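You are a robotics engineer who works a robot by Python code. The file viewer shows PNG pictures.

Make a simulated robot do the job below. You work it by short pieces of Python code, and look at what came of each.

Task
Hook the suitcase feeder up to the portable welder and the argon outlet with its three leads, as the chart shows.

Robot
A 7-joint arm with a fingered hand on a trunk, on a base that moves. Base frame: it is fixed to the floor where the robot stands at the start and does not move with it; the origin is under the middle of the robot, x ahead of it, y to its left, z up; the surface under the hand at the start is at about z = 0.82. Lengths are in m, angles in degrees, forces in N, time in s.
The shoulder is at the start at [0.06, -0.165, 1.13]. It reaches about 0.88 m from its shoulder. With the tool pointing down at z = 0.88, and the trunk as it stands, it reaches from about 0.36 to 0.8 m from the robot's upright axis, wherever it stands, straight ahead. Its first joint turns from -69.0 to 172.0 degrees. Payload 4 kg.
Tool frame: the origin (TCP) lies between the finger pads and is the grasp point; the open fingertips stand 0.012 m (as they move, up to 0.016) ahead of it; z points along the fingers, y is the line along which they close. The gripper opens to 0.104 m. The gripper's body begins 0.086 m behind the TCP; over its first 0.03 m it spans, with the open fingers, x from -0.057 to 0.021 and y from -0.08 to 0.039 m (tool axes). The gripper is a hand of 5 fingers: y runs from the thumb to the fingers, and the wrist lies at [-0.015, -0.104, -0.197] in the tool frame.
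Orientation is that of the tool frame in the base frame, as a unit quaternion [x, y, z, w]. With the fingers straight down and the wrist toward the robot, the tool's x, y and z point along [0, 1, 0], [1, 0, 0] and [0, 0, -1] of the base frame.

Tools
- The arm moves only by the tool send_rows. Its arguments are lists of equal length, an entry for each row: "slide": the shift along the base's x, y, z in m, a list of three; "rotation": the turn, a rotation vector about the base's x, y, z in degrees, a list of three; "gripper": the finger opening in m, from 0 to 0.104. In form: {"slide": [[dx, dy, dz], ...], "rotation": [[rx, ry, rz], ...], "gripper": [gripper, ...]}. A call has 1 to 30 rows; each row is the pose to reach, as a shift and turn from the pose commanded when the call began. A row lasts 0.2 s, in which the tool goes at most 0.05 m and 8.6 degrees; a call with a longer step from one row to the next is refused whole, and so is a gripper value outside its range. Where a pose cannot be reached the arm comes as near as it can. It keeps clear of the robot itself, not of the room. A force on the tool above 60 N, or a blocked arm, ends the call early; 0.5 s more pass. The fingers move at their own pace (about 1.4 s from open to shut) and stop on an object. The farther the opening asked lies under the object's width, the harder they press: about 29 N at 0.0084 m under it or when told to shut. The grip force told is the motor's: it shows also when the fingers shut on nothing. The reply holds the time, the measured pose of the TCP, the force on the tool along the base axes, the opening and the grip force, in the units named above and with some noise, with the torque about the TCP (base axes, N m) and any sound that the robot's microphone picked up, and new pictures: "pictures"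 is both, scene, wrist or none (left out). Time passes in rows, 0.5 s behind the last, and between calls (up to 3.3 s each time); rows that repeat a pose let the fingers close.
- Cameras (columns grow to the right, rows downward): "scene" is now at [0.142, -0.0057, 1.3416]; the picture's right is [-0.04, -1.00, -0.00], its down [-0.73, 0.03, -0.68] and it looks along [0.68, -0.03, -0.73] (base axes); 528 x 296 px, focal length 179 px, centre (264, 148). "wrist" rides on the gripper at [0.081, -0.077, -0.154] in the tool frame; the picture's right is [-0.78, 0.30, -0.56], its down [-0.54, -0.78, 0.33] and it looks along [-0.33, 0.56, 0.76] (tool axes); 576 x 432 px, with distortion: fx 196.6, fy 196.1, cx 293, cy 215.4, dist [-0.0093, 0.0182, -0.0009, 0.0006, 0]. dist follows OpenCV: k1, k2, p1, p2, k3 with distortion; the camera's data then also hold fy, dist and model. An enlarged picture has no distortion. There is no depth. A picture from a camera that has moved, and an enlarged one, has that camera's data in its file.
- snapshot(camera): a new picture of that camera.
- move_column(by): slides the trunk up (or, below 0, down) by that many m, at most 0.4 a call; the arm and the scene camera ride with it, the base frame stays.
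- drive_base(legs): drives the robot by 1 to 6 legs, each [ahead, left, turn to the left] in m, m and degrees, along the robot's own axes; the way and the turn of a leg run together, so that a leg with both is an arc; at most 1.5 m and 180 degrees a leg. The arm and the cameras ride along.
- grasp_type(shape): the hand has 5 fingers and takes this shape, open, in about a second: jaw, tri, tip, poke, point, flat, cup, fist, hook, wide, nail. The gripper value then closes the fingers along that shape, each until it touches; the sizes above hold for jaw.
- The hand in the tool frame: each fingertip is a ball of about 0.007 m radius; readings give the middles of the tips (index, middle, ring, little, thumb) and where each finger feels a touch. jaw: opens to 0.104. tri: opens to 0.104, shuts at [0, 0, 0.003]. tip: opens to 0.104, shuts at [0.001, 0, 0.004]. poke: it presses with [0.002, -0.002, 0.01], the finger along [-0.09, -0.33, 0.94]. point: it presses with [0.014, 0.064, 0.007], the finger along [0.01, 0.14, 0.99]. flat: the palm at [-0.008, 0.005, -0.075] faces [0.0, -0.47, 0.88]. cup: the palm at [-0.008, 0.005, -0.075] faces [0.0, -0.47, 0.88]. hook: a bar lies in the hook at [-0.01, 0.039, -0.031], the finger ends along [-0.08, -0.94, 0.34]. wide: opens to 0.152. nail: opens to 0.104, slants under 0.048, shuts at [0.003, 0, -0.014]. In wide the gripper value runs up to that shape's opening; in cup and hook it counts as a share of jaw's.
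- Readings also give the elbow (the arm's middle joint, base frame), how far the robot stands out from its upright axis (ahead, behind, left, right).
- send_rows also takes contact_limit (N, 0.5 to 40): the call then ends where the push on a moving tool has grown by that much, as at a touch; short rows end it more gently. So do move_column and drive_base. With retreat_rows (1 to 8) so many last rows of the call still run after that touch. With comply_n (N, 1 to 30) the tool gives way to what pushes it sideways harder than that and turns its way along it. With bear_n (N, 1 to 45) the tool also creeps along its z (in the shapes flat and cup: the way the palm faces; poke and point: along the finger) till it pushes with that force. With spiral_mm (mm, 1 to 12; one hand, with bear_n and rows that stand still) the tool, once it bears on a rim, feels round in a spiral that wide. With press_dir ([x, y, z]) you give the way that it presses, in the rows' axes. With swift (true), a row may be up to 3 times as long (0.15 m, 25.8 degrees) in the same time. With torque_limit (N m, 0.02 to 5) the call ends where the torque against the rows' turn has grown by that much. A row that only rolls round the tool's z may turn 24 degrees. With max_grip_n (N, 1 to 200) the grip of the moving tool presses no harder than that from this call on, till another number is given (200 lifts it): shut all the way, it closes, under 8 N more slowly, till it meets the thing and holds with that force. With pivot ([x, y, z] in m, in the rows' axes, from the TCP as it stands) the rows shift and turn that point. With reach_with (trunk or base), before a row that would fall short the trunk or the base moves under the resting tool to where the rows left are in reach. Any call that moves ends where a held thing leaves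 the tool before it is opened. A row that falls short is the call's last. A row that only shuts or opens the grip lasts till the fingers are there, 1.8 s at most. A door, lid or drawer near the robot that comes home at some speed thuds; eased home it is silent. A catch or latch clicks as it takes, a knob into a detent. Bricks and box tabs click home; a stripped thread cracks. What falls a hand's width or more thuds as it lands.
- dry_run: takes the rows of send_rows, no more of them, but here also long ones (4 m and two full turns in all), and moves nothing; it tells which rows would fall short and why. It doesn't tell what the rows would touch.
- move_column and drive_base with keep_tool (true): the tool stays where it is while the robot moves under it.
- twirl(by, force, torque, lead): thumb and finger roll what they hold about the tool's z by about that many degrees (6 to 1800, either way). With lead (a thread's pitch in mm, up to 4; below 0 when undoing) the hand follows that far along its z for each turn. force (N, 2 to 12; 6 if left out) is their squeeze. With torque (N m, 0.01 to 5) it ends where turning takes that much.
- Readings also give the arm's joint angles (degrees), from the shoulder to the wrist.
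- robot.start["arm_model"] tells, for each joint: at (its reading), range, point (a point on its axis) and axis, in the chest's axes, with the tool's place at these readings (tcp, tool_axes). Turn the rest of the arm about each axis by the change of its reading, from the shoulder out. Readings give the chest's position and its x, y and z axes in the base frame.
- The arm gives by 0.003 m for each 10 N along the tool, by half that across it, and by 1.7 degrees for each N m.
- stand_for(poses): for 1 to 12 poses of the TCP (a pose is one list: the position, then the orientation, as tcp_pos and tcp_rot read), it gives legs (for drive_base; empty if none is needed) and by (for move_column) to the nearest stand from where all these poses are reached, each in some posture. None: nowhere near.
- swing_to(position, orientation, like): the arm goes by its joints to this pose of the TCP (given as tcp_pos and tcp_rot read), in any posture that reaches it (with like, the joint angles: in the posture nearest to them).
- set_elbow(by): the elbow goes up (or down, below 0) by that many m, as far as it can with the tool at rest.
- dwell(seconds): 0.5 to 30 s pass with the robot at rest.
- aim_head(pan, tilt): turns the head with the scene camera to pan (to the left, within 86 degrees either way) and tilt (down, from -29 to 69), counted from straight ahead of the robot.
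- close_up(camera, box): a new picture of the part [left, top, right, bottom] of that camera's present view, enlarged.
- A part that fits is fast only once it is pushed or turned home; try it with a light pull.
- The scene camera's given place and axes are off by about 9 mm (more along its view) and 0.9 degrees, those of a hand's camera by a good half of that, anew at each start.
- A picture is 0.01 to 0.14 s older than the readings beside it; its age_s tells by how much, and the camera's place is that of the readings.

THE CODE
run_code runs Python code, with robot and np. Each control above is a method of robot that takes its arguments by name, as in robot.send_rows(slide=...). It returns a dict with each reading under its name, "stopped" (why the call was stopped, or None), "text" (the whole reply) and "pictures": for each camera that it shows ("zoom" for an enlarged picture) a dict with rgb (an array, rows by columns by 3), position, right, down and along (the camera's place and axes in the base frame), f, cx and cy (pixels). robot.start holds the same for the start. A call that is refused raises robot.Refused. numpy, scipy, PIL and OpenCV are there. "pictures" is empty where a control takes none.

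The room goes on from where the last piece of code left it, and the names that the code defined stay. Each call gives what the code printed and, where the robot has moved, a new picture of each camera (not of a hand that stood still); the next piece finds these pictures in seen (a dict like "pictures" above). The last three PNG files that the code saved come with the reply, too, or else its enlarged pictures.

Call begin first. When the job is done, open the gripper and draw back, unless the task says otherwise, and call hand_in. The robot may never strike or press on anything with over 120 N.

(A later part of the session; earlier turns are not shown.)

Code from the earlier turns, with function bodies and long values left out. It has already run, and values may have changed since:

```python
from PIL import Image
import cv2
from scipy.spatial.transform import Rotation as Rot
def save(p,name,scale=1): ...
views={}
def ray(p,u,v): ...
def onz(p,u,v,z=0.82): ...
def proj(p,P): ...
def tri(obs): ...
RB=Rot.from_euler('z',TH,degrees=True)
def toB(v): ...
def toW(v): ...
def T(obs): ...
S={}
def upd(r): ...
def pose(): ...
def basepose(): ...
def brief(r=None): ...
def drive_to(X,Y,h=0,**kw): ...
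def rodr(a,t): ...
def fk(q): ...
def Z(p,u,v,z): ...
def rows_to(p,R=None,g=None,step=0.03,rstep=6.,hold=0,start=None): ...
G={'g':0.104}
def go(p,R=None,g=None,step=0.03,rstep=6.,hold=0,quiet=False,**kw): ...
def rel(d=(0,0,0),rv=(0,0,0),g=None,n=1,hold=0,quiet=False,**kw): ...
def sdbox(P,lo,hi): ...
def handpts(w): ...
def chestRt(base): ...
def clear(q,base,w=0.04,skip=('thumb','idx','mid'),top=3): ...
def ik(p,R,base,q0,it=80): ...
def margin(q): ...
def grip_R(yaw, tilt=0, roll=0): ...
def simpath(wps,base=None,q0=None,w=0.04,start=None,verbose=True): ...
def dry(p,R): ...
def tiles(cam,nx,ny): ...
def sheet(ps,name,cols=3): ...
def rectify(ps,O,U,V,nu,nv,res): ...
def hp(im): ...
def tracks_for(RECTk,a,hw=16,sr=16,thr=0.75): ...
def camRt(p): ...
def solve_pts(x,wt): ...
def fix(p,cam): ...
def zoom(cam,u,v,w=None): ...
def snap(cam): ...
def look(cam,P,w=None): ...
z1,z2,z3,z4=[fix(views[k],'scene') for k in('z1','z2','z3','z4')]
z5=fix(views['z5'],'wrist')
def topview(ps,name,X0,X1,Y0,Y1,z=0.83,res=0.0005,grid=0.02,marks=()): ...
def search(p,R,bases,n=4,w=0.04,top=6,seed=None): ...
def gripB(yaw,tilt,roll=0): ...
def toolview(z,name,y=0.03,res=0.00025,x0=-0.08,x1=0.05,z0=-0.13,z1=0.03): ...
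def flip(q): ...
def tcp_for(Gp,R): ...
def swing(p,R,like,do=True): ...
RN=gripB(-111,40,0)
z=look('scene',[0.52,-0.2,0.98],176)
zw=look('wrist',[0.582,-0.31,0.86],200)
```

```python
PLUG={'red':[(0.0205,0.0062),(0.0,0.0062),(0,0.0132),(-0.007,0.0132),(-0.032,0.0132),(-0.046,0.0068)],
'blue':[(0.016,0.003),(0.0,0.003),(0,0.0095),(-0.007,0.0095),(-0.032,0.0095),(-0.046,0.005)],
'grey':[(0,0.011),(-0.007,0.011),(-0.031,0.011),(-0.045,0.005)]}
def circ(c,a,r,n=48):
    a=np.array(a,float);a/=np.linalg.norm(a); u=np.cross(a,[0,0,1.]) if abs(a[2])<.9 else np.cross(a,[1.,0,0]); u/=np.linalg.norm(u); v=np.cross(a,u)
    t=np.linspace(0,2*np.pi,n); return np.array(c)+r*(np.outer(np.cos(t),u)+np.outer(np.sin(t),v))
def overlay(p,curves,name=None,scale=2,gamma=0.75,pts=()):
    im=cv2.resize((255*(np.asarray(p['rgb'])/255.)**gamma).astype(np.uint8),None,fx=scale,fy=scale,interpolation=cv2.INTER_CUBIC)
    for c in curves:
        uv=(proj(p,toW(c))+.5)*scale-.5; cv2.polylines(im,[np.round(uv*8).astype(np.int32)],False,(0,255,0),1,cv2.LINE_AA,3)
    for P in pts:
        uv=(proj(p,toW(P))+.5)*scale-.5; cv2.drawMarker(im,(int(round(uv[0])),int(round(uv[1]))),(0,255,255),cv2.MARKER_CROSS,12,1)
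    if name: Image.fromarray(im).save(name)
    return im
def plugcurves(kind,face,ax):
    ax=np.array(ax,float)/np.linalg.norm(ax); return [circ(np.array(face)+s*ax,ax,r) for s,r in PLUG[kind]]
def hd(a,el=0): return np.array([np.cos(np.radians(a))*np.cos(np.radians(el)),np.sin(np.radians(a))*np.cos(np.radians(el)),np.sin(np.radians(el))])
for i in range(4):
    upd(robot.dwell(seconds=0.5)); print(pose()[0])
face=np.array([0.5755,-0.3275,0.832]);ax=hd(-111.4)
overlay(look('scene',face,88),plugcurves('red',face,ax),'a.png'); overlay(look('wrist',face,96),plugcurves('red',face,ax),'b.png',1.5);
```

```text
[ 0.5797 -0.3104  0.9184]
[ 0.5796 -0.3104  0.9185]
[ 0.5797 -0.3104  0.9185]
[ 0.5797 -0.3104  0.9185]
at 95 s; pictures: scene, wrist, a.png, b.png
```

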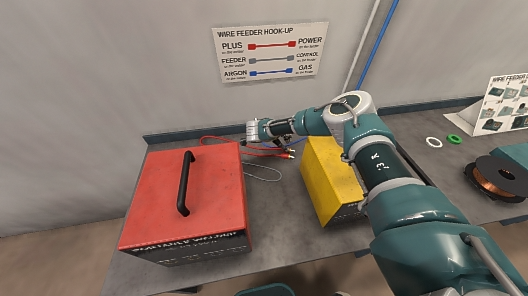

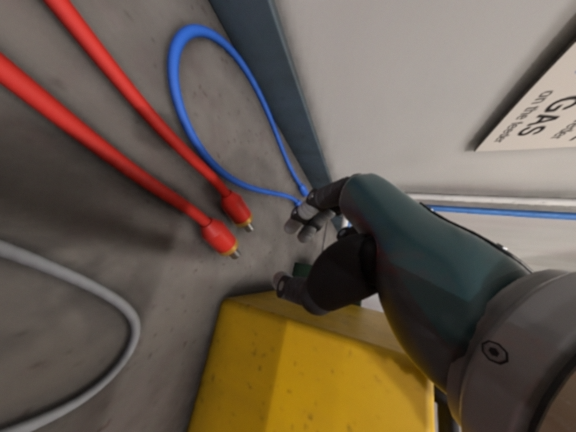

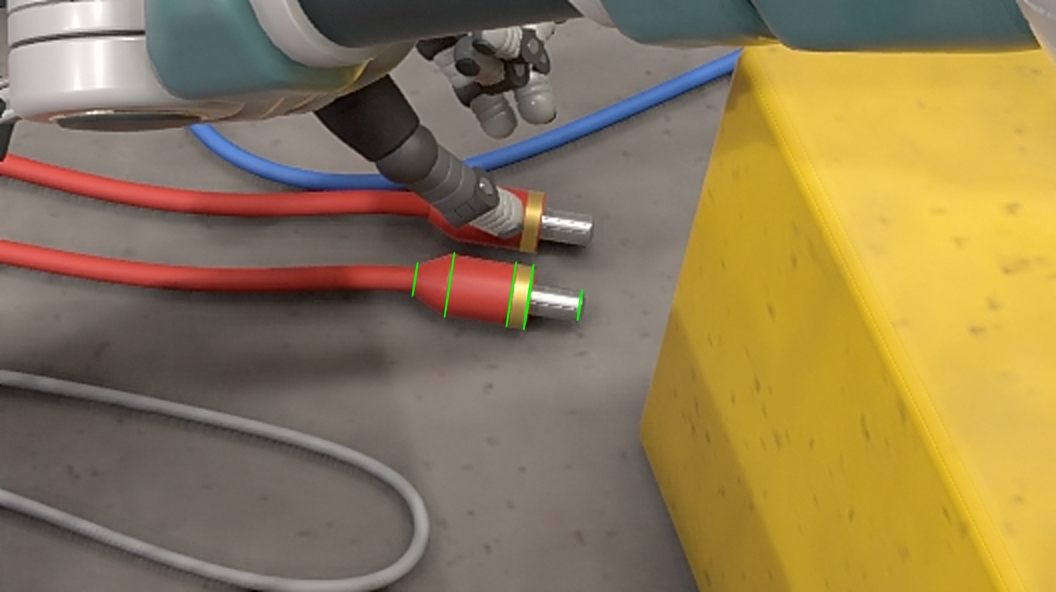

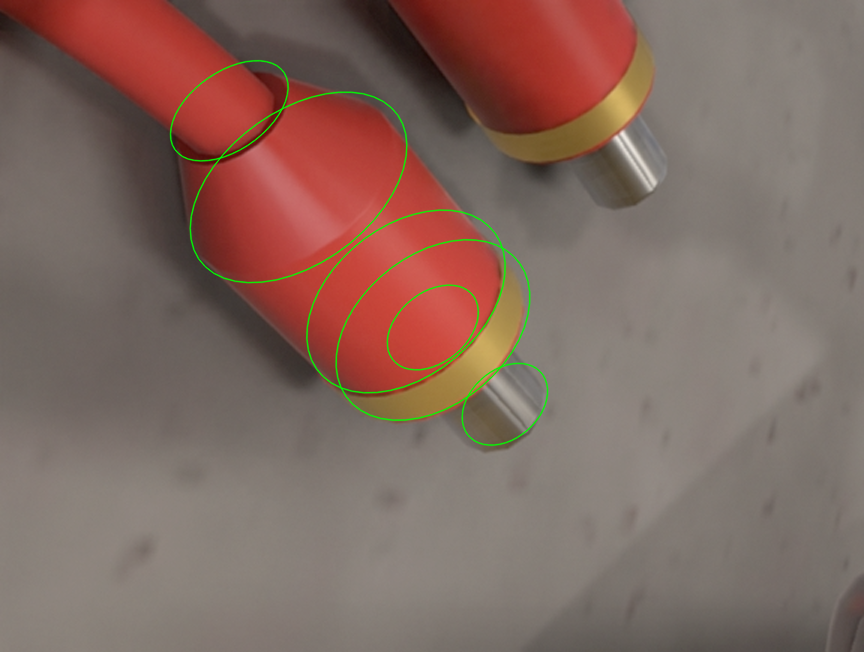

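```python
def precise(p,R,tol=0.0007,n=3,**kw):
    for i in range(n):
        r=go(p,R,hold=1,quiet=True,**kw); a,Ra=pose()
        if r['stopped'] or (np.linalg.norm(a-p)<tol and (Ra*R.inv()).magnitude()<0.012): break
    brief(); return r
RN=gripB(-111.4,40,0)
Gp=face-0.019*ax; Gp[2]=0.8335; tp=tcp_for(Gp,RN)-0.002*RN.apply([0,1,0]); print(tp)
precise(tp+[0,0,0.035],RN,contact_limit=5)
go(tp,RN,step=0.004,contact_limit=4,hold=1)
overlay(look('scene',face,88),plugcurves('red',face,ax),'a.png'); overlay(look('wrist',face,120),[],'b.png',1.5);
```

```text
[ 0.5815 -0.3067  0.8366]
t 97.8 stop None | p [ 0.5811 -0.3069  0.8714] x [ 0.281  0.713 -0.642] y [ 0.932 -0.362  0.005] z [-0.229 -0.6   -0.767]
  F [-0.5 -0.4  0.3] T [-0.01 -0.01  0.02] w 0.0352 g 0.0 q [77.4, 14.1, -123.8, 58.9, 48.3, -79.2, 75.7] base [-0.05  -0.1    0.171  1.311]
  >> joints allow a turn about the tool's z of: [40.0, -100.0]
t 100.0 stop None | p [ 0.5828 -0.3063  0.8381] x [ 0.285  0.712 -0.642] y [ 0.929 -0.37   0.002] z [-0.236 -0.597 -0.767]
  F [-0.8  0.2  1.6] T [-0.01 -0.04 -0.03] w 0.0352 g 0.0 q [70.2, 12.2, -117.6, 50.5, 42.3, -77.9, 73.1] base [-0.05  -0.099  0.178  1.311]
  >> touch: [-, [-0.0036, 0.0432, -0.0026], -, -, -]
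  >> joints allow a turn about the tool's z of: [30.0, -90.0]
at 100 s; pictures: scene, wrist, a.png, b.png
```

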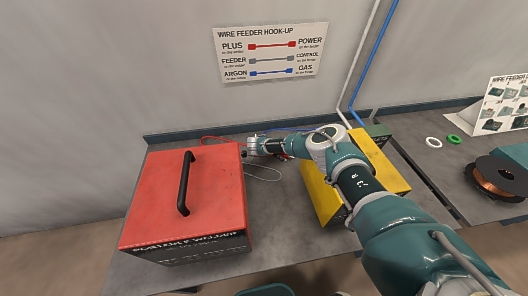

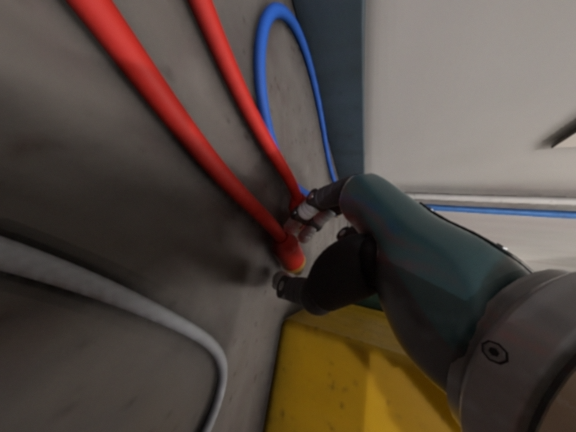

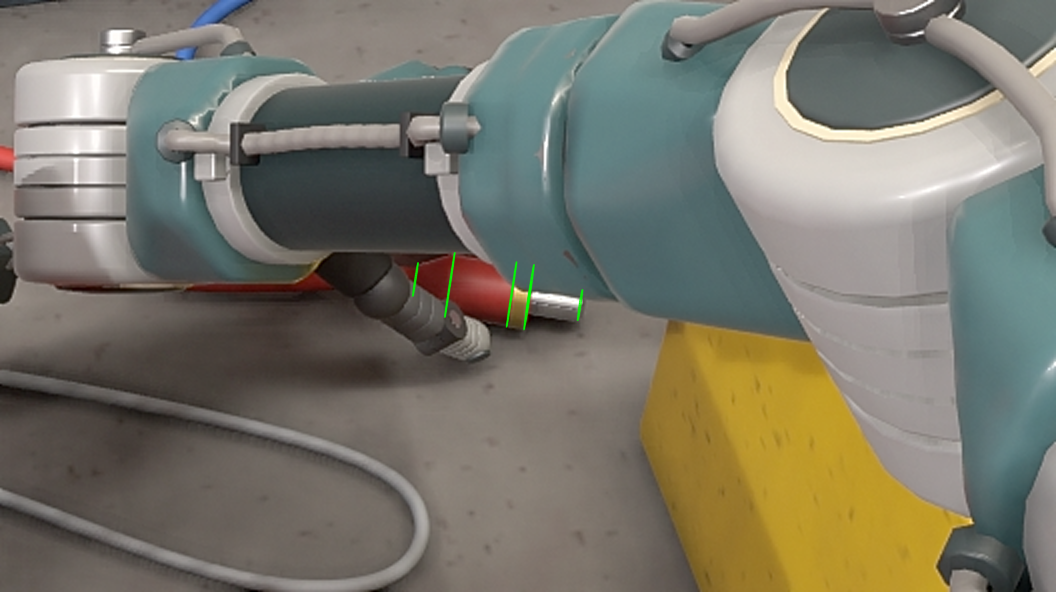

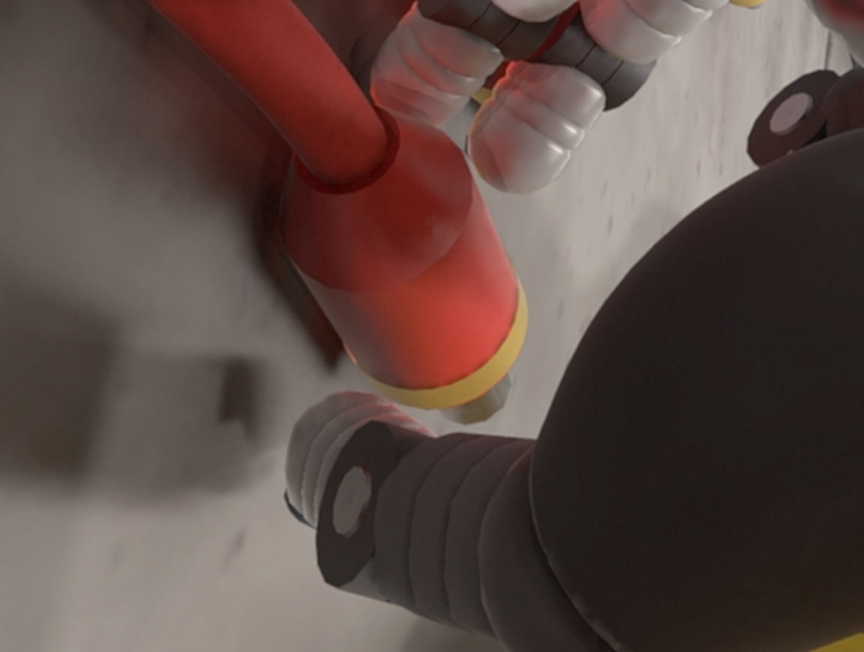

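```python
rel([0,0,-0.002],g=0.032,hold=2)
rel(g=0.026,hold=2)
rel(g=0.016,hold=4); print(S['fingertips'])
overlay(look('scene',face,88),plugcurves('red',face,ax),'a.png'); overlay(look('wrist',face,120),plugcurves('red',face,ax),'b.png',1.5);
```

```text
t 101.4 stop None | p [ 0.583  -0.3077  0.8365] x [ 0.285  0.712 -0.642] y [ 0.929 -0.37   0.002] z [-0.236 -0.597 -0.767]
  F [-1.1 -0.8  6.7] T [-0.01 -0.14  0.02] w 0.032 g 0.0 q [69.9, 11.9, -117.5, 49.7, 42.4, -77.5, 72.7] base [-0.052 -0.099  0.171  1.311]
  >> mean force: [-0.14, -0.02, 3.74]
  >> touch: [[0.0124, 0.0212, 0.0111], [-0.0048, 0.0432, -0.0019], -, -, -]
  >> joints allow a turn about the tool's z of: [30.0, -90.0]
t 102.8 stop None | p [ 0.5847 -0.3067  0.8362] x [ 0.283  0.712 -0.643] y [ 0.929 -0.369  0.   ] z [-0.237 -0.598 -0.766]
  F [0.6 0.4 4.9] T [-0.03 -0.13  0.02] w 0.0259 g 1.4 q [70.0, 11.9, -117.4, 49.7, 42.4, -77.5, 72.6] base [-0.05  -0.099  0.178  1.313]
  >> mean force: [0.67, 0.24, 4.77]
  >> touch: [[0.0111, 0.0188, 0.0101], -, -, -, [0.0014, -0.0102, 0.0029]]
  >> joints allow a turn about the tool's z of: [30.0, -90.0]
t 104.5 stop None | p [ 0.5845 -0.307   0.8366] x [ 0.285  0.712 -0.642] y [ 0.929 -0.37   0.002] z [-0.236 -0.597 -0.767]
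  F [ 1.7 -0.3  5.7] T [-0.03 -0.11 -0.02] w 0.0205 g 16.7 q [70.0, 11.9, -117.4, 49.7, 42.4, -77.6, 72.6] base [-0.051 -0.099  0.171  1.313]
  >> mean force: [1.12, 0.26, 4.4]
  >> touch: [[0.0098, 0.0156, 0.0072], [-0.0079, 0.013, 0.0052], -, -, [0.0004, -0.0111, 0.0021]]
  >> joints allow a turn about the tool's z of: [30.0, -90.0]
[[0.0076, 0.0188, 0.004], [-0.0095, 0.016, 0.0037], [-0.0251, -0.0038, -0.066], [-0.0372, -0.0058, -0.0713], [-0.0003, -0.0158, 0.0017]]
at 105 s; pictures: scene, wrist, a.png, b.png
```

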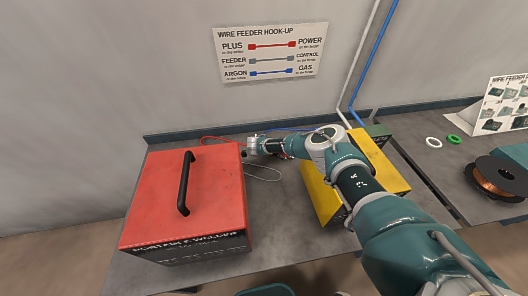

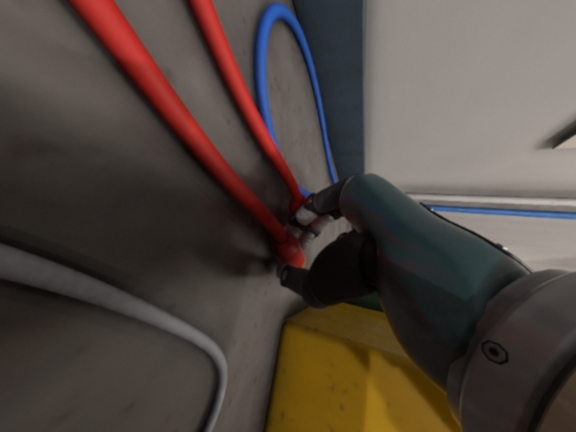

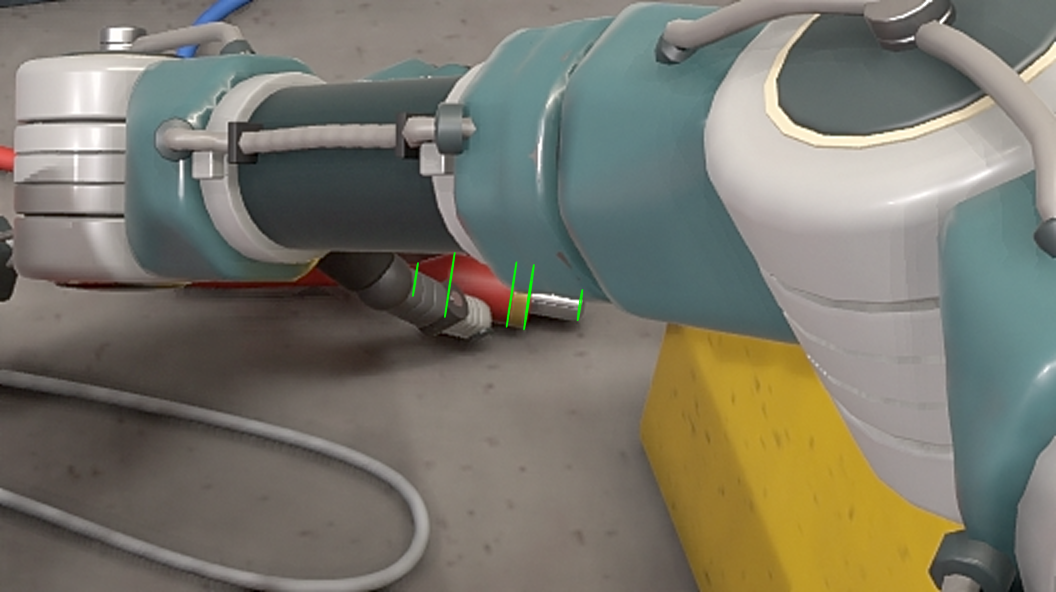

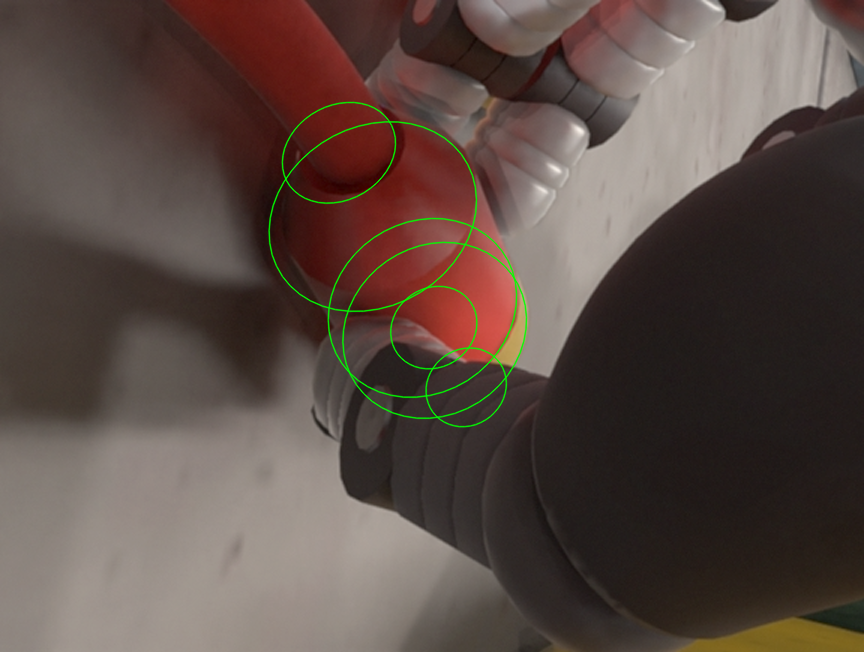

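```python
p,R=pose(); H={'kind':'red','face':R.inv().apply(face-p),'ax':R.inv().apply(ax)}; print(H)
def held():
    p,R=pose(); return p+R.apply(H['face']),R.apply(H['ax'])
rel([0,0,0.012],n=3,hold=2); print(S['fingertips'])
rel([0,0,0.06],n=6,hold=2); print(S['fingertips'])
f,a=held()
overlay(look('scene',f,88),plugcurves('red',f,a),'a.png'); overlay(look('wrist',f,120),plugcurves('red',f,a),'b.png',1.5);
```

```text
{'kind': 'red', 'face': array([-0.0142, -0.0008,  0.0179]), 'ax': array([-0.7669,  0.0057,  0.6417])}
t 106.0 stop None | p [ 0.5849 -0.3069  0.8467] x [ 0.282  0.712 -0.643] y [ 0.929 -0.37  -0.002] z [-0.24  -0.597 -0.766]
  F [-0.4 -0.8 -0.9] T [ 0.05  0.01 -0.01] w 0.0203 g 16.1 q [71.2, 13.1, -117.0, 52.3, 42.6, -78.9, 72.4] base [-0.05  -0.099  0.173  1.313]
  >> mean force: [-0.05, 0.07, -0.88]
  >> touch: [[0.0067, 0.0132, 0.0036], [-0.0079, 0.0116, 0.006], -, -, [-0.0001, -0.0106, 0.0028]]
  >> joints allow a turn about the tool's z of: [30.0, -90.0]
[[0.0079, 0.0168, 0.0037], [-0.0107, 0.0159, 0.003], [-0.0251, -0.0038, -0.066], [-0.0372, -0.0058, -0.0713], [-0.0003, -0.0158, 0.0017]]
t 107.8 stop None | p [ 0.582  -0.3049  0.9062] x [ 0.279  0.711 -0.645] y [ 0.93  -0.368 -0.003] z [-0.239 -0.599 -0.764]
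  F [ 0.2  0.  -1.7] T [-0.02  0.02  0.02] w 0.0205 g 16.1 q [77.4, 18.1, -114.6, 63.9, 43.2, -85.7, 71.7] base [-0.05  -0.099  0.171  1.313]
  >> mean force: [-0.16, -0.06, -1.07]
  >> touch: [[0.008, 0.0129, 0.0028], [-0.0064, 0.0118, 0.0062], -, -, [0.001, -0.011, 0.0026]]
  >> joints allow a turn about the tool's z of: [50.0, -100.0]
[[0.0086, 0.017, 0.0037], [-0.0089, 0.0155, 0.0031], [-0.0251, -0.0038, -0.066], [-0.0372, -0.0058, -0.0713], [0.0013, -0.016, 0.0014]]
at 108 s; pictures: scene, wrist, a.png, b.png
```

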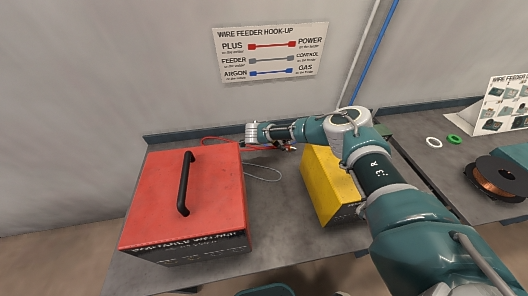

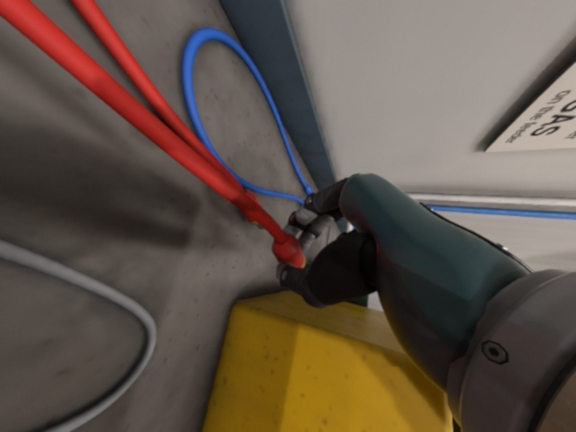

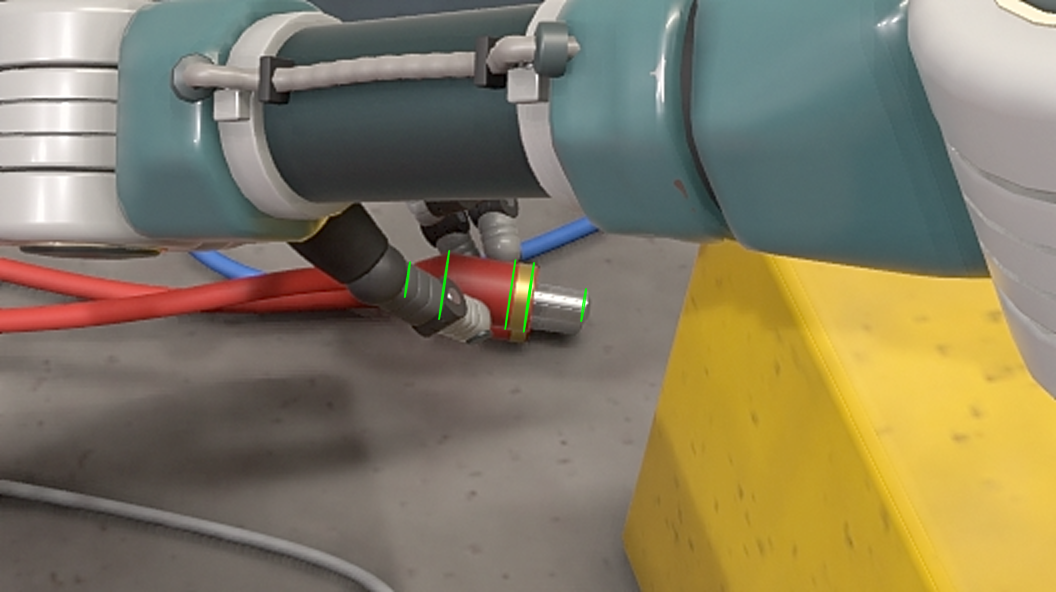

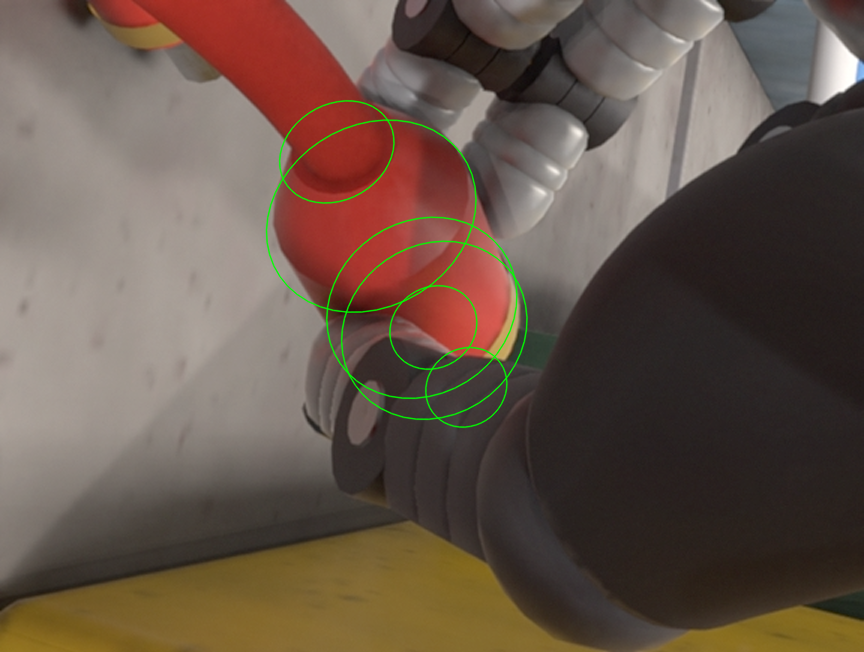

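```python
def simseq(steps,w=0.025):
    b=np.array(basepose()); q=np.array(S['joint angles'],float); p,R=pose()
    for s in steps:
        if s[0]=='go':
            q=simpath([(s[1],s[2])],base=b,q0=q,w=w,start=(p,R)); p,R=np.array(s[1],float),s[2]
        elif s[0] in('base','keep'):
            b1=np.array(s[1],float); worst=(9,);mm=999;em=0
            for f in np.linspace(0,1,25):
                bb=b+(b1-b)*f
                if s[0]=='keep': q,e=ik(p,R,bb,q); em=max(em,e); mm=min(mm,margin(q))
                worst=min(worst,clear(q,bb,w)[0])
            b=b1; a,Ra,_,_=fk(q); Rc,tc=chestRt(b); p=Rc@a+tc; R=Rot.from_matrix(Rc@Ra)
            print(s[0],b,'tcp',p,'err %.4f'%em,'margin %.0f'%mm,'worst',worst,'q',q.round(0))
    return q
simseq([('go',[0.582,-0.305,1.0],RN),('go',[0.56,-0.27,1.02],gripB(-65,40)),('base',[-0.45,-0.1,0,1.313]),('go',[0.14,-0.42,1.0],gripB(-65,40)),
 ('keep',[-0.45,-0.1,0,1.1]),('keep',[-0.33,-0.15,0,1.1]),('go',[0.14,-0.47,0.95],gripB(-30,40)),('go',[0.15,-0.474,0.9],gripB(0,40)),('go',[0.222,-0.474,0.896],gripB(0,40))])
```

```text
[ 0.582 -0.305  1.   ] err 0.0000 margin 23 worst (0.024, 'welder', 'wrist') q [  86.   23. -112.   74.   47.  -92.   68.] [(0.052, 'welder', 'wrist'), (0.064, 'feeder', 'thumb')]
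[ 0.56 -0.27  1.02] err 0.0000 margin 25 worst (-0.005, 'welder', 'cam') q [  94.   39. -120.  105.   29.  -68.   53.] [(0.025, 'welder', 'cam'), (0.07, 'feeder', 'thumb')]
base [-0.45  -0.1    0.     1.313] tcp [ 0.1594 -0.2725  1.02  ] err 0.0000 margin 999 worst (0.025, 'welder', 'cam') q [  94.   39. -120.  105.   29.  -68.   53.]
[ 0.14 -0.42  1.  ] err 0.0000 margin 21 worst (0.06, 'feeder', 'mid2') q [  96.   59. -126.  106.   21.  -51.   47.] [(0.065, 'feeder', 'mid2'), (0.112, 'fhandle', 'little')]
keep [-0.45 -0.1   0.    1.1 ] tcp [ 0.1399 -0.4199  1.    ] err 0.0001 margin 21 worst (0.065, 'feeder', 'mid2') q [ 123.   64. -120.  111.   54.  -62.   19.]
keep [-0.33 -0.15  0.    1.1 ] tcp [ 0.1399 -0.42    1.    ] err 0.0000 margin 7 worst (0.065, 'feeder', 'mid2') q [ 129.   72. -119.  137.   52.  -78.   29.]
[ 0.14 -0.47  0.95] err 0.0001 margin 7 worst (0.069, 'feeder', 'mid2') q [ 127.   98. -122.  129.   76.  -46.  -38.] [(0.075, 'feeder', 'little'), (0.114, 'fhandle', 'little')]
[ 0.15  -0.474  0.9  ] err 0.0000 margin 16 worst (0.075, 'feeder', 'little') q [ 126.   95. -131.  111.  122.  -45. -103.] [(0.075, 'feeder', 'mid'), (0.099, 'bench', 'idx2')]
[ 0.222 -0.474  0.896] err 0.0000 margin 13 worst (0.003, 'feeder', 'mid') q [ 121.   79. -134.   98.  139.  -38. -115.] [(0.003, 'feeder', 'mid'), (0.074, 'fhandle', 'little')]
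at 108 s; pictures: none, as the robot has not moved
```

```python
simseq([('go',[0.585,-0.31,1.05],RN),('go',[0.585,-0.3,1.05],gripB(-60,40)),('go',[0.56,-0.265,1.02],gripB(-55,40)),('base',[-0.45,-0.1,0,1.313])])
go([0.585,-0.31,1.05],RN,step=0.015,g=0.014)
go([0.585,-0.3,1.05],gripB(-60,40),rstep=4)
go([0.56,-0.265,1.02],gripB(-55,40),step=0.015)
print(clear(S['joint angles'],basepose()))
save(snap('scene'),'a.png',2)
```

```text
[ 0.585 -0.31   1.05 ] err 0.0000 margin 20 worst (0.025, 'welder', 'wrist') q [  91.   25. -111.   77.   49.  -95.   65.] [(0.063, 'feeder', 'thumb'), (0.069, 'welder', 'cam')]
[ 0.585 -0.3    1.05 ] err 0.0000 margin 23 worst (0.026, 'welder', 'cam') q [  97.   45. -118.  103.   31.  -59.   42.] [(0.056, 'feeder', 'thumb'), (0.073, 'welder', 'cam')]
[ 0.56  -0.265  1.02 ] err 0.0000 margin 28 worst (0.047, 'welder', 'cam') q [  94.   43. -119.  107.   25.  -60.   46.] [(0.047, 'welder', 'cam'), (0.071, 'feeder', 'thumb')]
base [-0.45  -0.1    0.     1.313] tcp [ 0.1595 -0.2675  1.02  ] err 0.0000 margin 999 worst (0.047, 'welder', 'cam') q [  94.   43. -119.  107.   25.  -60.   46.]
t 110.3 stop None | p [ 0.5844 -0.3115  1.0517] x [ 0.284  0.711 -0.643] y [ 0.93  -0.368  0.003] z [-0.235 -0.599 -0.766]
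  F [ 0.1  0.1 -1. ] T [-0.04 -0.01  0.  ] w 0.0187 g 17.4 q [92.0, 25.1, -111.5, 78.0, 49.3, -95.4, 65.9] base [-0.051 -0.101  0.171  1.317]
  >> touch: [[0.0077, 0.014, 0.0047], [-0.0072, 0.0128, 0.0061], -, -, [0.0011, -0.0122, 0.003]]
  >> joints allow a turn about the tool's z of: [70.0, -110.0]
t 113.5 stop None | p [ 0.5846 -0.3005  1.0494] x [-0.383  0.668 -0.638] y [0.866 0.5   0.004] z [ 0.322 -0.552 -0.77 ]
  F [ 0.1  0.5 -1.3] T [-0.07 -0.05 -0.04] w 0.0187 g 17.3 q [97.2, 44.7, -117.9, 103.5, 30.9, -59.1, 42.8] base [-0.051 -0.102  0.171  1.318]
  >> touch: [[0.0071, 0.0128, 0.0037], [-0.0055, 0.0118, 0.0058], -, -, [0.0017, -0.0122, 0.0043]]
  >> joints allow a turn about the tool's z of: [140.0, -190.0]
t 114.8 stop None | p [ 0.5599 -0.2639  1.0201] x [-0.441  0.625 -0.644] y [ 0.819  0.574 -0.004] z [ 0.368 -0.529 -0.765]
  F [-0.5  0.1 -1.1] T [-0.03 -0.03 -0.01] w 0.0191 g 17.2 q [93.5, 42.6, -118.7, 107.3, 24.5, -60.2, 46.5] base [-0.051 -0.101  0.171  1.318]
  >> touch: [[0.0085, 0.0127, 0.0038], [-0.006, 0.0116, 0.0056], -, -, [0.0008, -0.0112, 0.0041]]
  >> joints allow a turn about the tool's z of: [80.0, -200.0]
[(0.045, 'welder', 'cam'), (0.068, 'feeder', 'thumb'), (0.136, 'fhandle', 'fore')]
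at 115 s; pictures: scene, wrist, a.png
```

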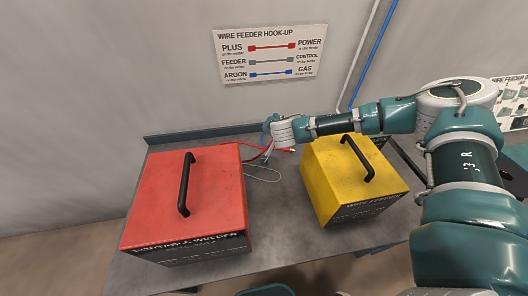

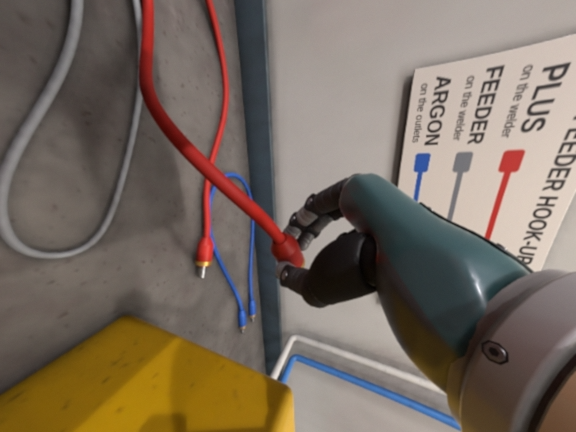

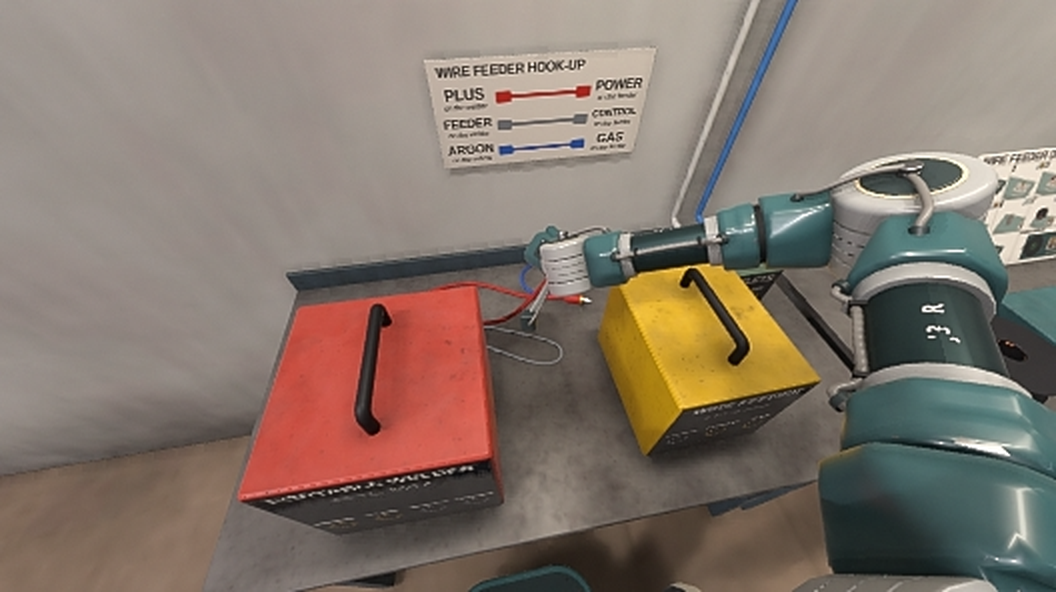

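```python
upd(robot.aim_head(pan=-10,tilt=40))
r=drive_to(-0.25,-0.1,contact_limit=6); brief(); a=snap('scene'); aw=snap('wrist')
if not r['stopped']:
    r=drive_to(-0.45,-0.1,contact_limit=6); brief()
save(a,'a.png',2); save(aw,'b.png'); save(look('scene',[0.4,-0.2,0.85],176),'c.png',2)
```

```text
t 120.3 stop None | p [ 0.365  -0.266   1.0187] x [-0.437  0.629 -0.643] y [ 0.822  0.569 -0.002] z [ 0.365 -0.529 -0.766]
  F [ 1.1 -0.2 -1.3] T [-0.   -0.06 -0.06] w 0.0179 g 14.4 q [93.4, 42.6, -118.7, 107.2, 24.6, -60.2, 46.5] base [-0.245 -0.1   -0.087  1.317]
  >> touch: [[0.0096, 0.0129, 0.0038], [-0.0074, 0.0121, 0.0062], -, -, [0.0009, -0.0111, 0.0038]]
t 125.6 stop stopped in leg 1: the held thing left the tool; the commanded pose is now the measured one | p [ 0.1728 -0.2646  1.0196] x [-0.44   0.627 -0.643] y [ 0.82   0.573 -0.003] z [ 0.366 -0.528 -0.766]
  F [-0.7  0.1 -0.4] T [ 0.01 -0.01  0.03] w 0.0095 g 14.0 q [93.5, 42.6, -118.7, 107.3, 24.7, -60.1, 46.4] base [-0.439 -0.1    0.011  1.317]
  >> heard: thud
  >> stopped in leg 1: the held thing left the tool; the commanded pose is now the measured one
at 126 s; pictures: scene, wrist, a.png, b.png, c.png
```

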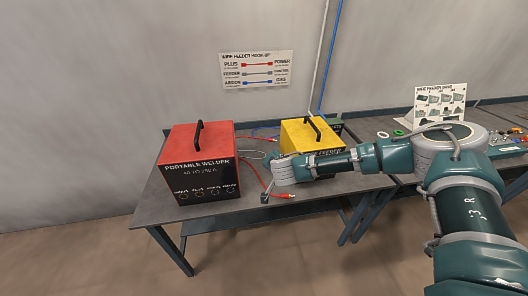

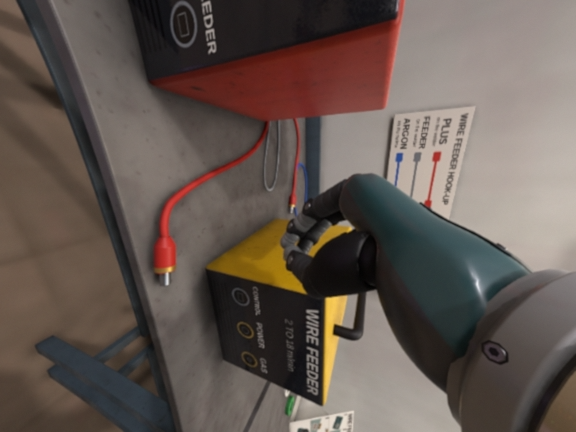

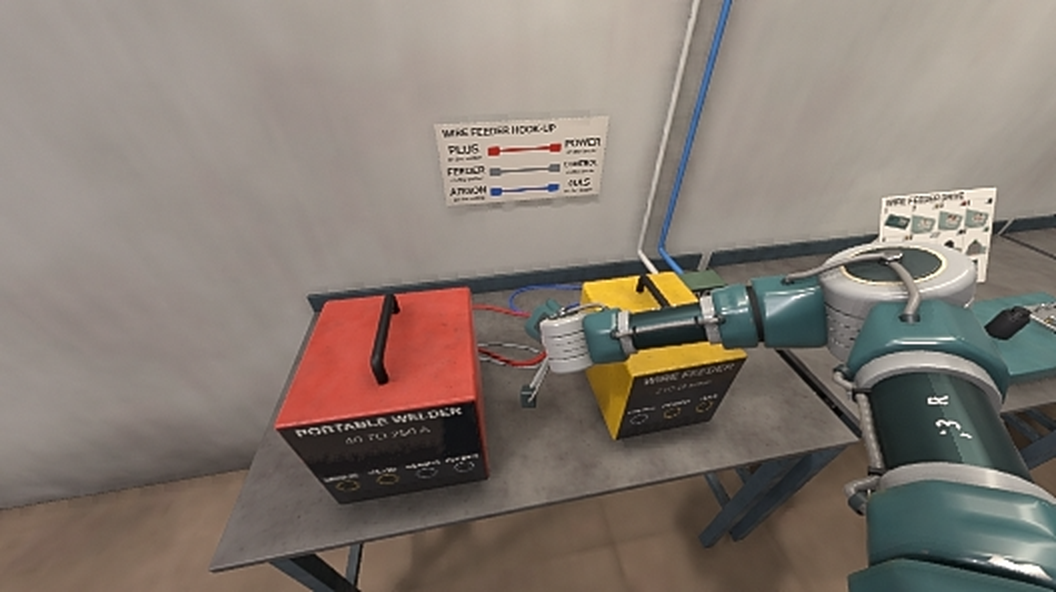

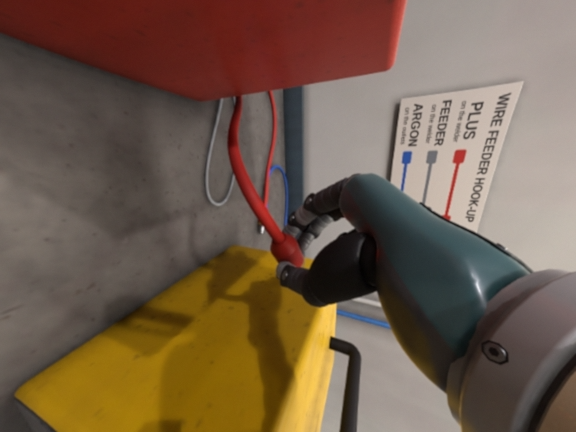

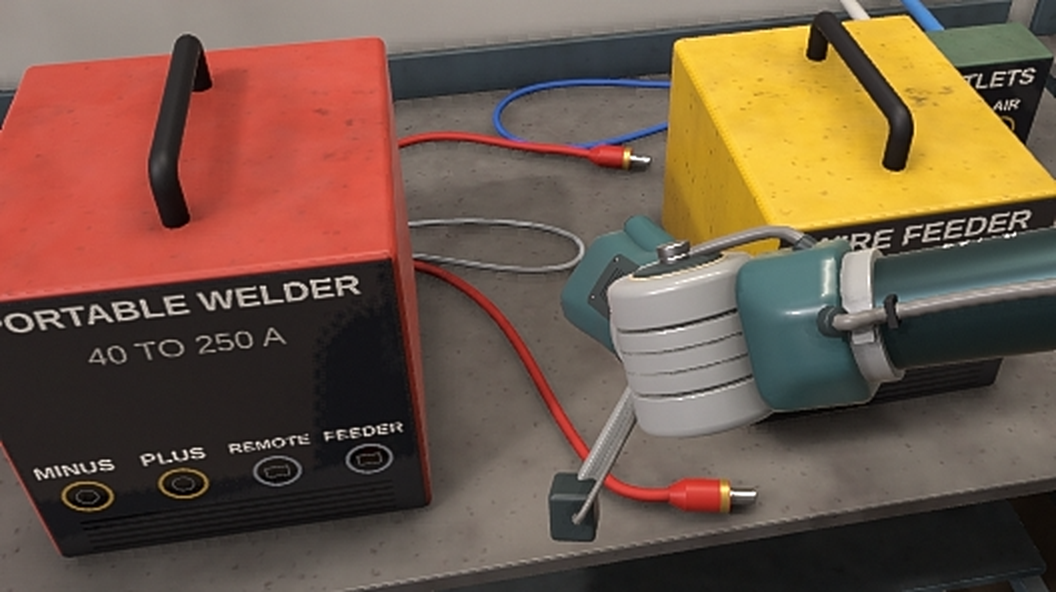

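```python
zs=look('scene',[0.18,-0.32,0.83],88); zw=look('wrist',[0.18,-0.32,0.83],130)
a=topview([zs],None,0.12,0.26,-0.39,-0.25,0.8315,0.00025);b=topview([zw],None,0.12,0.26,-0.39,-0.25,0.8315,0.00025)
sheet([a,b],'a.png',2)
zp=look('wrist',[0.24,-0.46,0.89],130); save(zp,'b.png',2)
zq=look('scene',[0.215,0.04,0.89],88); save(zq,'c.png',2)
views['zq']=zq;views['zp']=zp
```

```text
at 126 s; pictures: a.png, b.png, c.png
```

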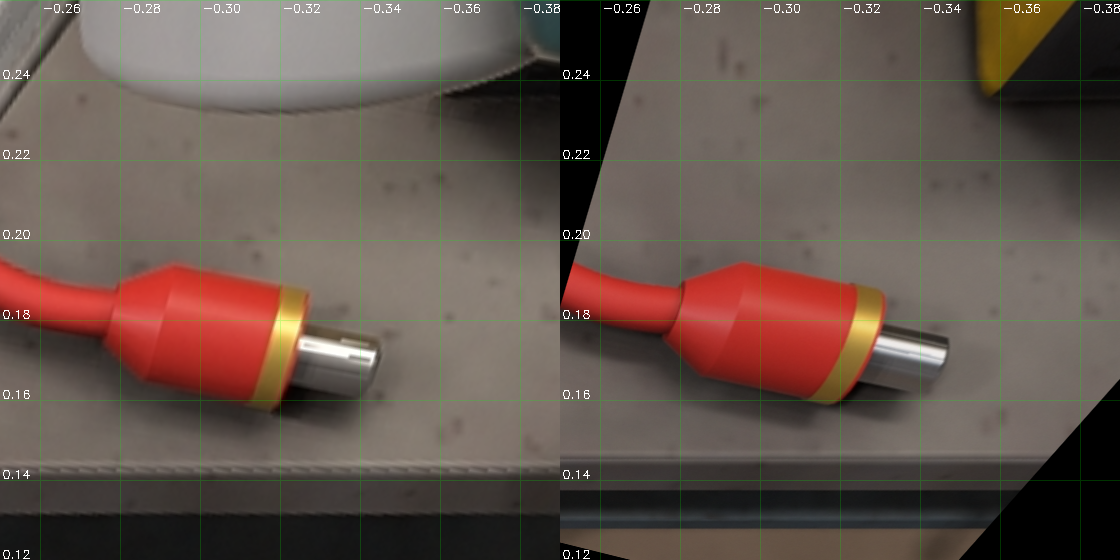

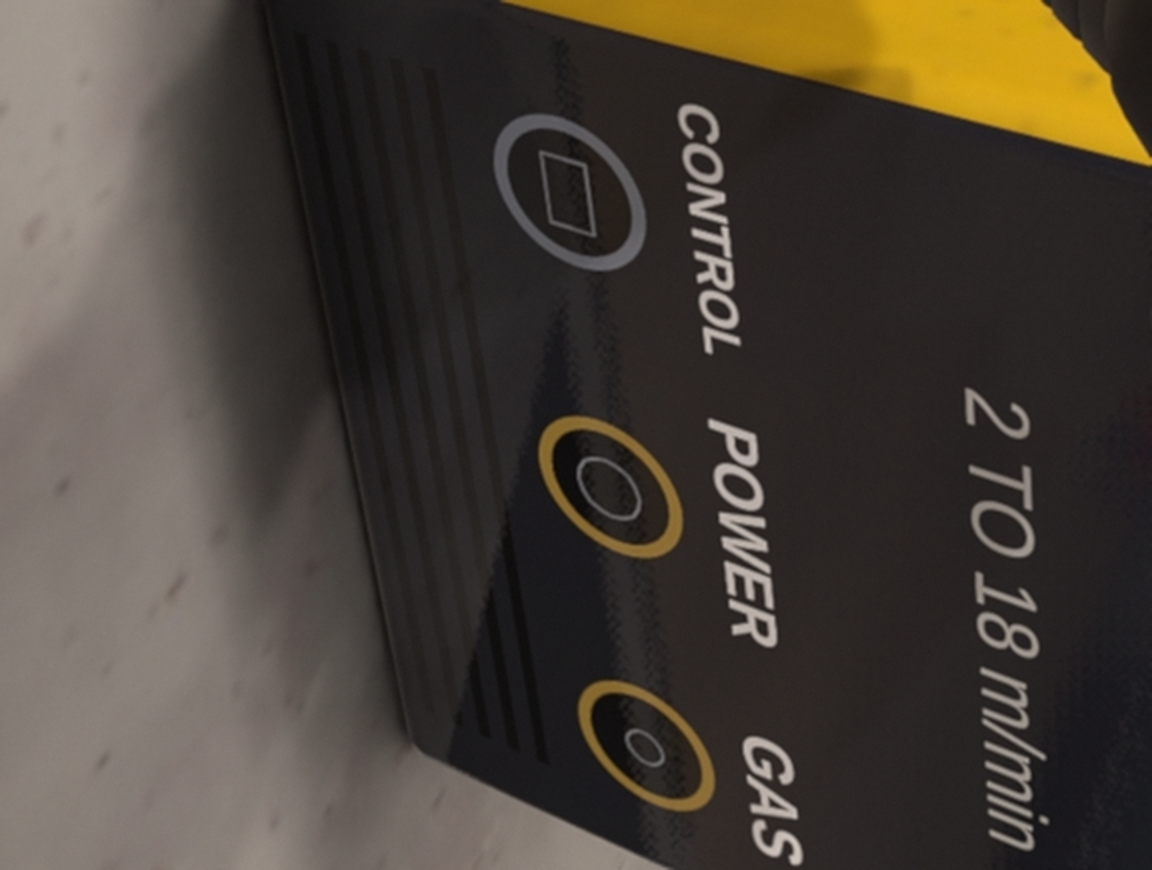

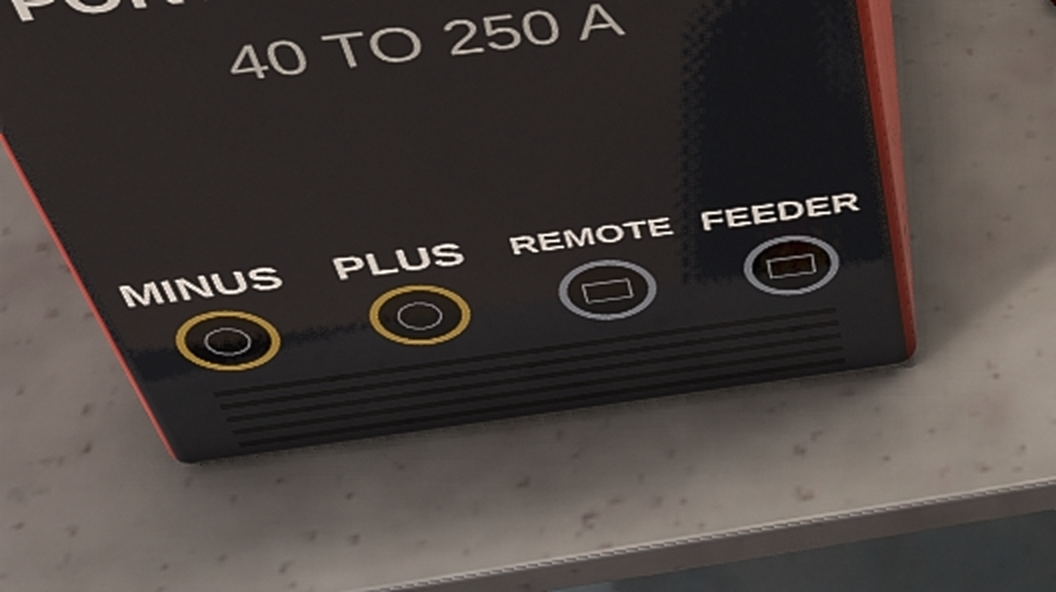

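```python
def ringfit(ps,C,nyaw=0,gold=True,name=None):
    # centre of a socket ring as seen in picture ps on the plane through C; returns a bench point on that plane
    U=hd(nyaw-90);V=np.array([0,0,-1.]);res=0.0002;n=300;O=np.array(C)-U*res*n/2-V*res*n/2
    im,_=rectify([ps],O,U,V,n,n,res); f=im.astype(np.float32)
    g=np.clip(f[...,0]-f[...,2],0,None) if gold else f[...,2]
    best=None; yy,xx=np.mgrid[-100:101,-100:101]; rr=np.hypot(xx,yy)
    for r0 in range(70,90,2):
        k=(np.exp(-((rr-r0)/6.)**2)).astype(np.float32)
        m=cv2.matchTemplate(g,k,cv2.TM_CCOEFF_NORMED); _,mx,_,(a,b)=cv2.minMaxLoc(m)
        if best is None or mx>best[0]: best=(mx,a+100,b+100,r0)
    return O+U*res*best[1]+V*res*best[2],round(best[0],2),best[3]*res,im
def socket(pics,C,nyaw=0,gold=True):
    for it in range(2):
        obs=[];info=[]
        for p in pics:
            P,sc,r,im=ringfit(p,C,nyaw,gold); obs.append((p,*proj(p,toW(P)))); info.append((sc,round(r,4)))
        C,e=T(obs)
    print(C,e,info); return C
SK={}
zp,zq=views['zp'],views['zq']
SK['CONTROL']=socket([z2,z4,zp],[0.2413,-0.4018,0.8933],1.2,False)
SK['POWER']=socket([z2,z4,zp],[0.2429,-0.4739,0.8932],1.2)
SK['GAS']=socket([z2,z4,zp],[0.2443,-0.5461,0.8933],1.2)
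SK['PLUS']=socket([z1,zq],[0.213,0.08,0.8933],0)
SK['MINUS']=socket([z1,zq],[0.213,0.15,0.8933],0)
SK['FEEDER']=socket([z1,zq],[0.213,-0.06,0.8933],0,False)
SK['ARGON']=socket([z3,z5],[0.509,-0.636,0.8933],0)
PLUG['red']=[(0.022,0.006),(0.0,0.0065),(0,0.0128),(-0.007,0.0128),(-0.032,0.0125),(-0.046,0.0062)]
face=np.array([0.1738,-0.3245,0.8317]);ax=hd(-101)
overlay(zs,plugcurves('red',face,ax),'a.png'); overlay(zw,plugcurves('red',face,ax),'b.png',1.5)
RN=gripB(-101,36,9)
simseq([('go',[0.17,-0.29,1.0],RN),('go',[0.177,-0.305,0.835],RN),('go',[0.177,-0.305,0.88],RN),('keep',[-0.40,-0.1,0,1.15]),('go',[0.17,-0.40,0.88],gripB(-55,36,9)),('go',[0.175,-0.474,0.895],gripB(1,36,9)),('go',[0.222,-0.474,0.896],gripB(1,36,9))])
```

```text
[ 0.2416 -0.4019  0.8938] [0.0004, 0.0006, 0.0004] [(0.85, 0.0156), (0.88, 0.0156), (0.88, 0.0156)]
[ 0.2431 -0.474   0.8938] [0.0004, 0.0006, 0.0004] [(0.9, 0.0156), (0.91, 0.0156), (0.93, 0.0156)]
[ 0.2446 -0.5459  0.8938] [0.0004, 0.0006, 0.0004] [(0.9, 0.0156), (0.91, 0.0156), (0.92, 0.0156)]
[0.2104 0.0772 0.8945] [0.0002, 0.0002] [(0.92, 0.0156), (0.92, 0.0156)]
[0.2113 0.1431 0.8945] [0.0002, 0.0002] [(0.92, 0.0156), (0.92, 0.0156)]
[ 0.2093 -0.0546  0.8936] [0.0003, 0.0003] [(0.87, 0.0156), (0.86, 0.0156)]
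[ 0.5088 -0.6359  0.8942] [0.0004, 0.0004] [(0.92, 0.0156), (0.9, 0.0156)]
[ 0.17 -0.29  1.  ] err 0.0000 margin 23 worst (0.066, 'feeder', 'mid') q [  84.   30. -110.   93.   31.  -92.   76.] [(0.066, 'feeder', 'mid'), (0.077, 'welder', 'cam')]
[ 0.177 -0.305  0.835] err 0.0000 margin 24 worst (0.037, 'bench', 'idx2') q [  67.   22. -115.   69.   22.  -78.   84.] [(0.037, 'bench', 'idx2'), (0.051, 'feeder', 'mid')]
[ 0.177 -0.305  0.88 ] err 0.0000 margin 32 worst (0.051, 'feeder', 'mid') q [  72.   25. -114.   77.   24.  -82.   82.] [(0.051, 'feeder', 'mid'), (0.073, 'welder', 'cam')]
keep [-0.4  -0.1   0.    1.15] tcp [ 0.177 -0.305  0.88 ] err 0.0001 margin 17 worst (0.051, 'feeder', 'mid') q [  88.   37. -109.  104.   33.  -98.   75.]
[ 0.17 -0.4   0.88] err 0.0000 margin 22 worst (0.035, 'feeder', 'mid2') q [  97.   72. -121.  115.   16.  -39.   43.] [(0.043, 'feeder', 'mid'), (0.082, 'bench', 'idx2')]
[ 0.175 -0.474  0.895] err 0.0002 margin 6 worst (0.043, 'feeder', 'mid') q [  88.   74. -107.   75.  156.  -53. -132.] [(0.047, 'feeder', 'little'), (0.097, 'bench', 'thumbb')]
[ 0.222 -0.474  0.896] err 0.0000 margin 5 worst (-0.0, 'feeder', 'little') q [  87.   65. -106.   62.  159.  -57. -133.] [(-0.0, 'feeder', 'little'), (0.068, 'fhandle', 'kn')]
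at 126 s; pictures: a.png, b.png
```

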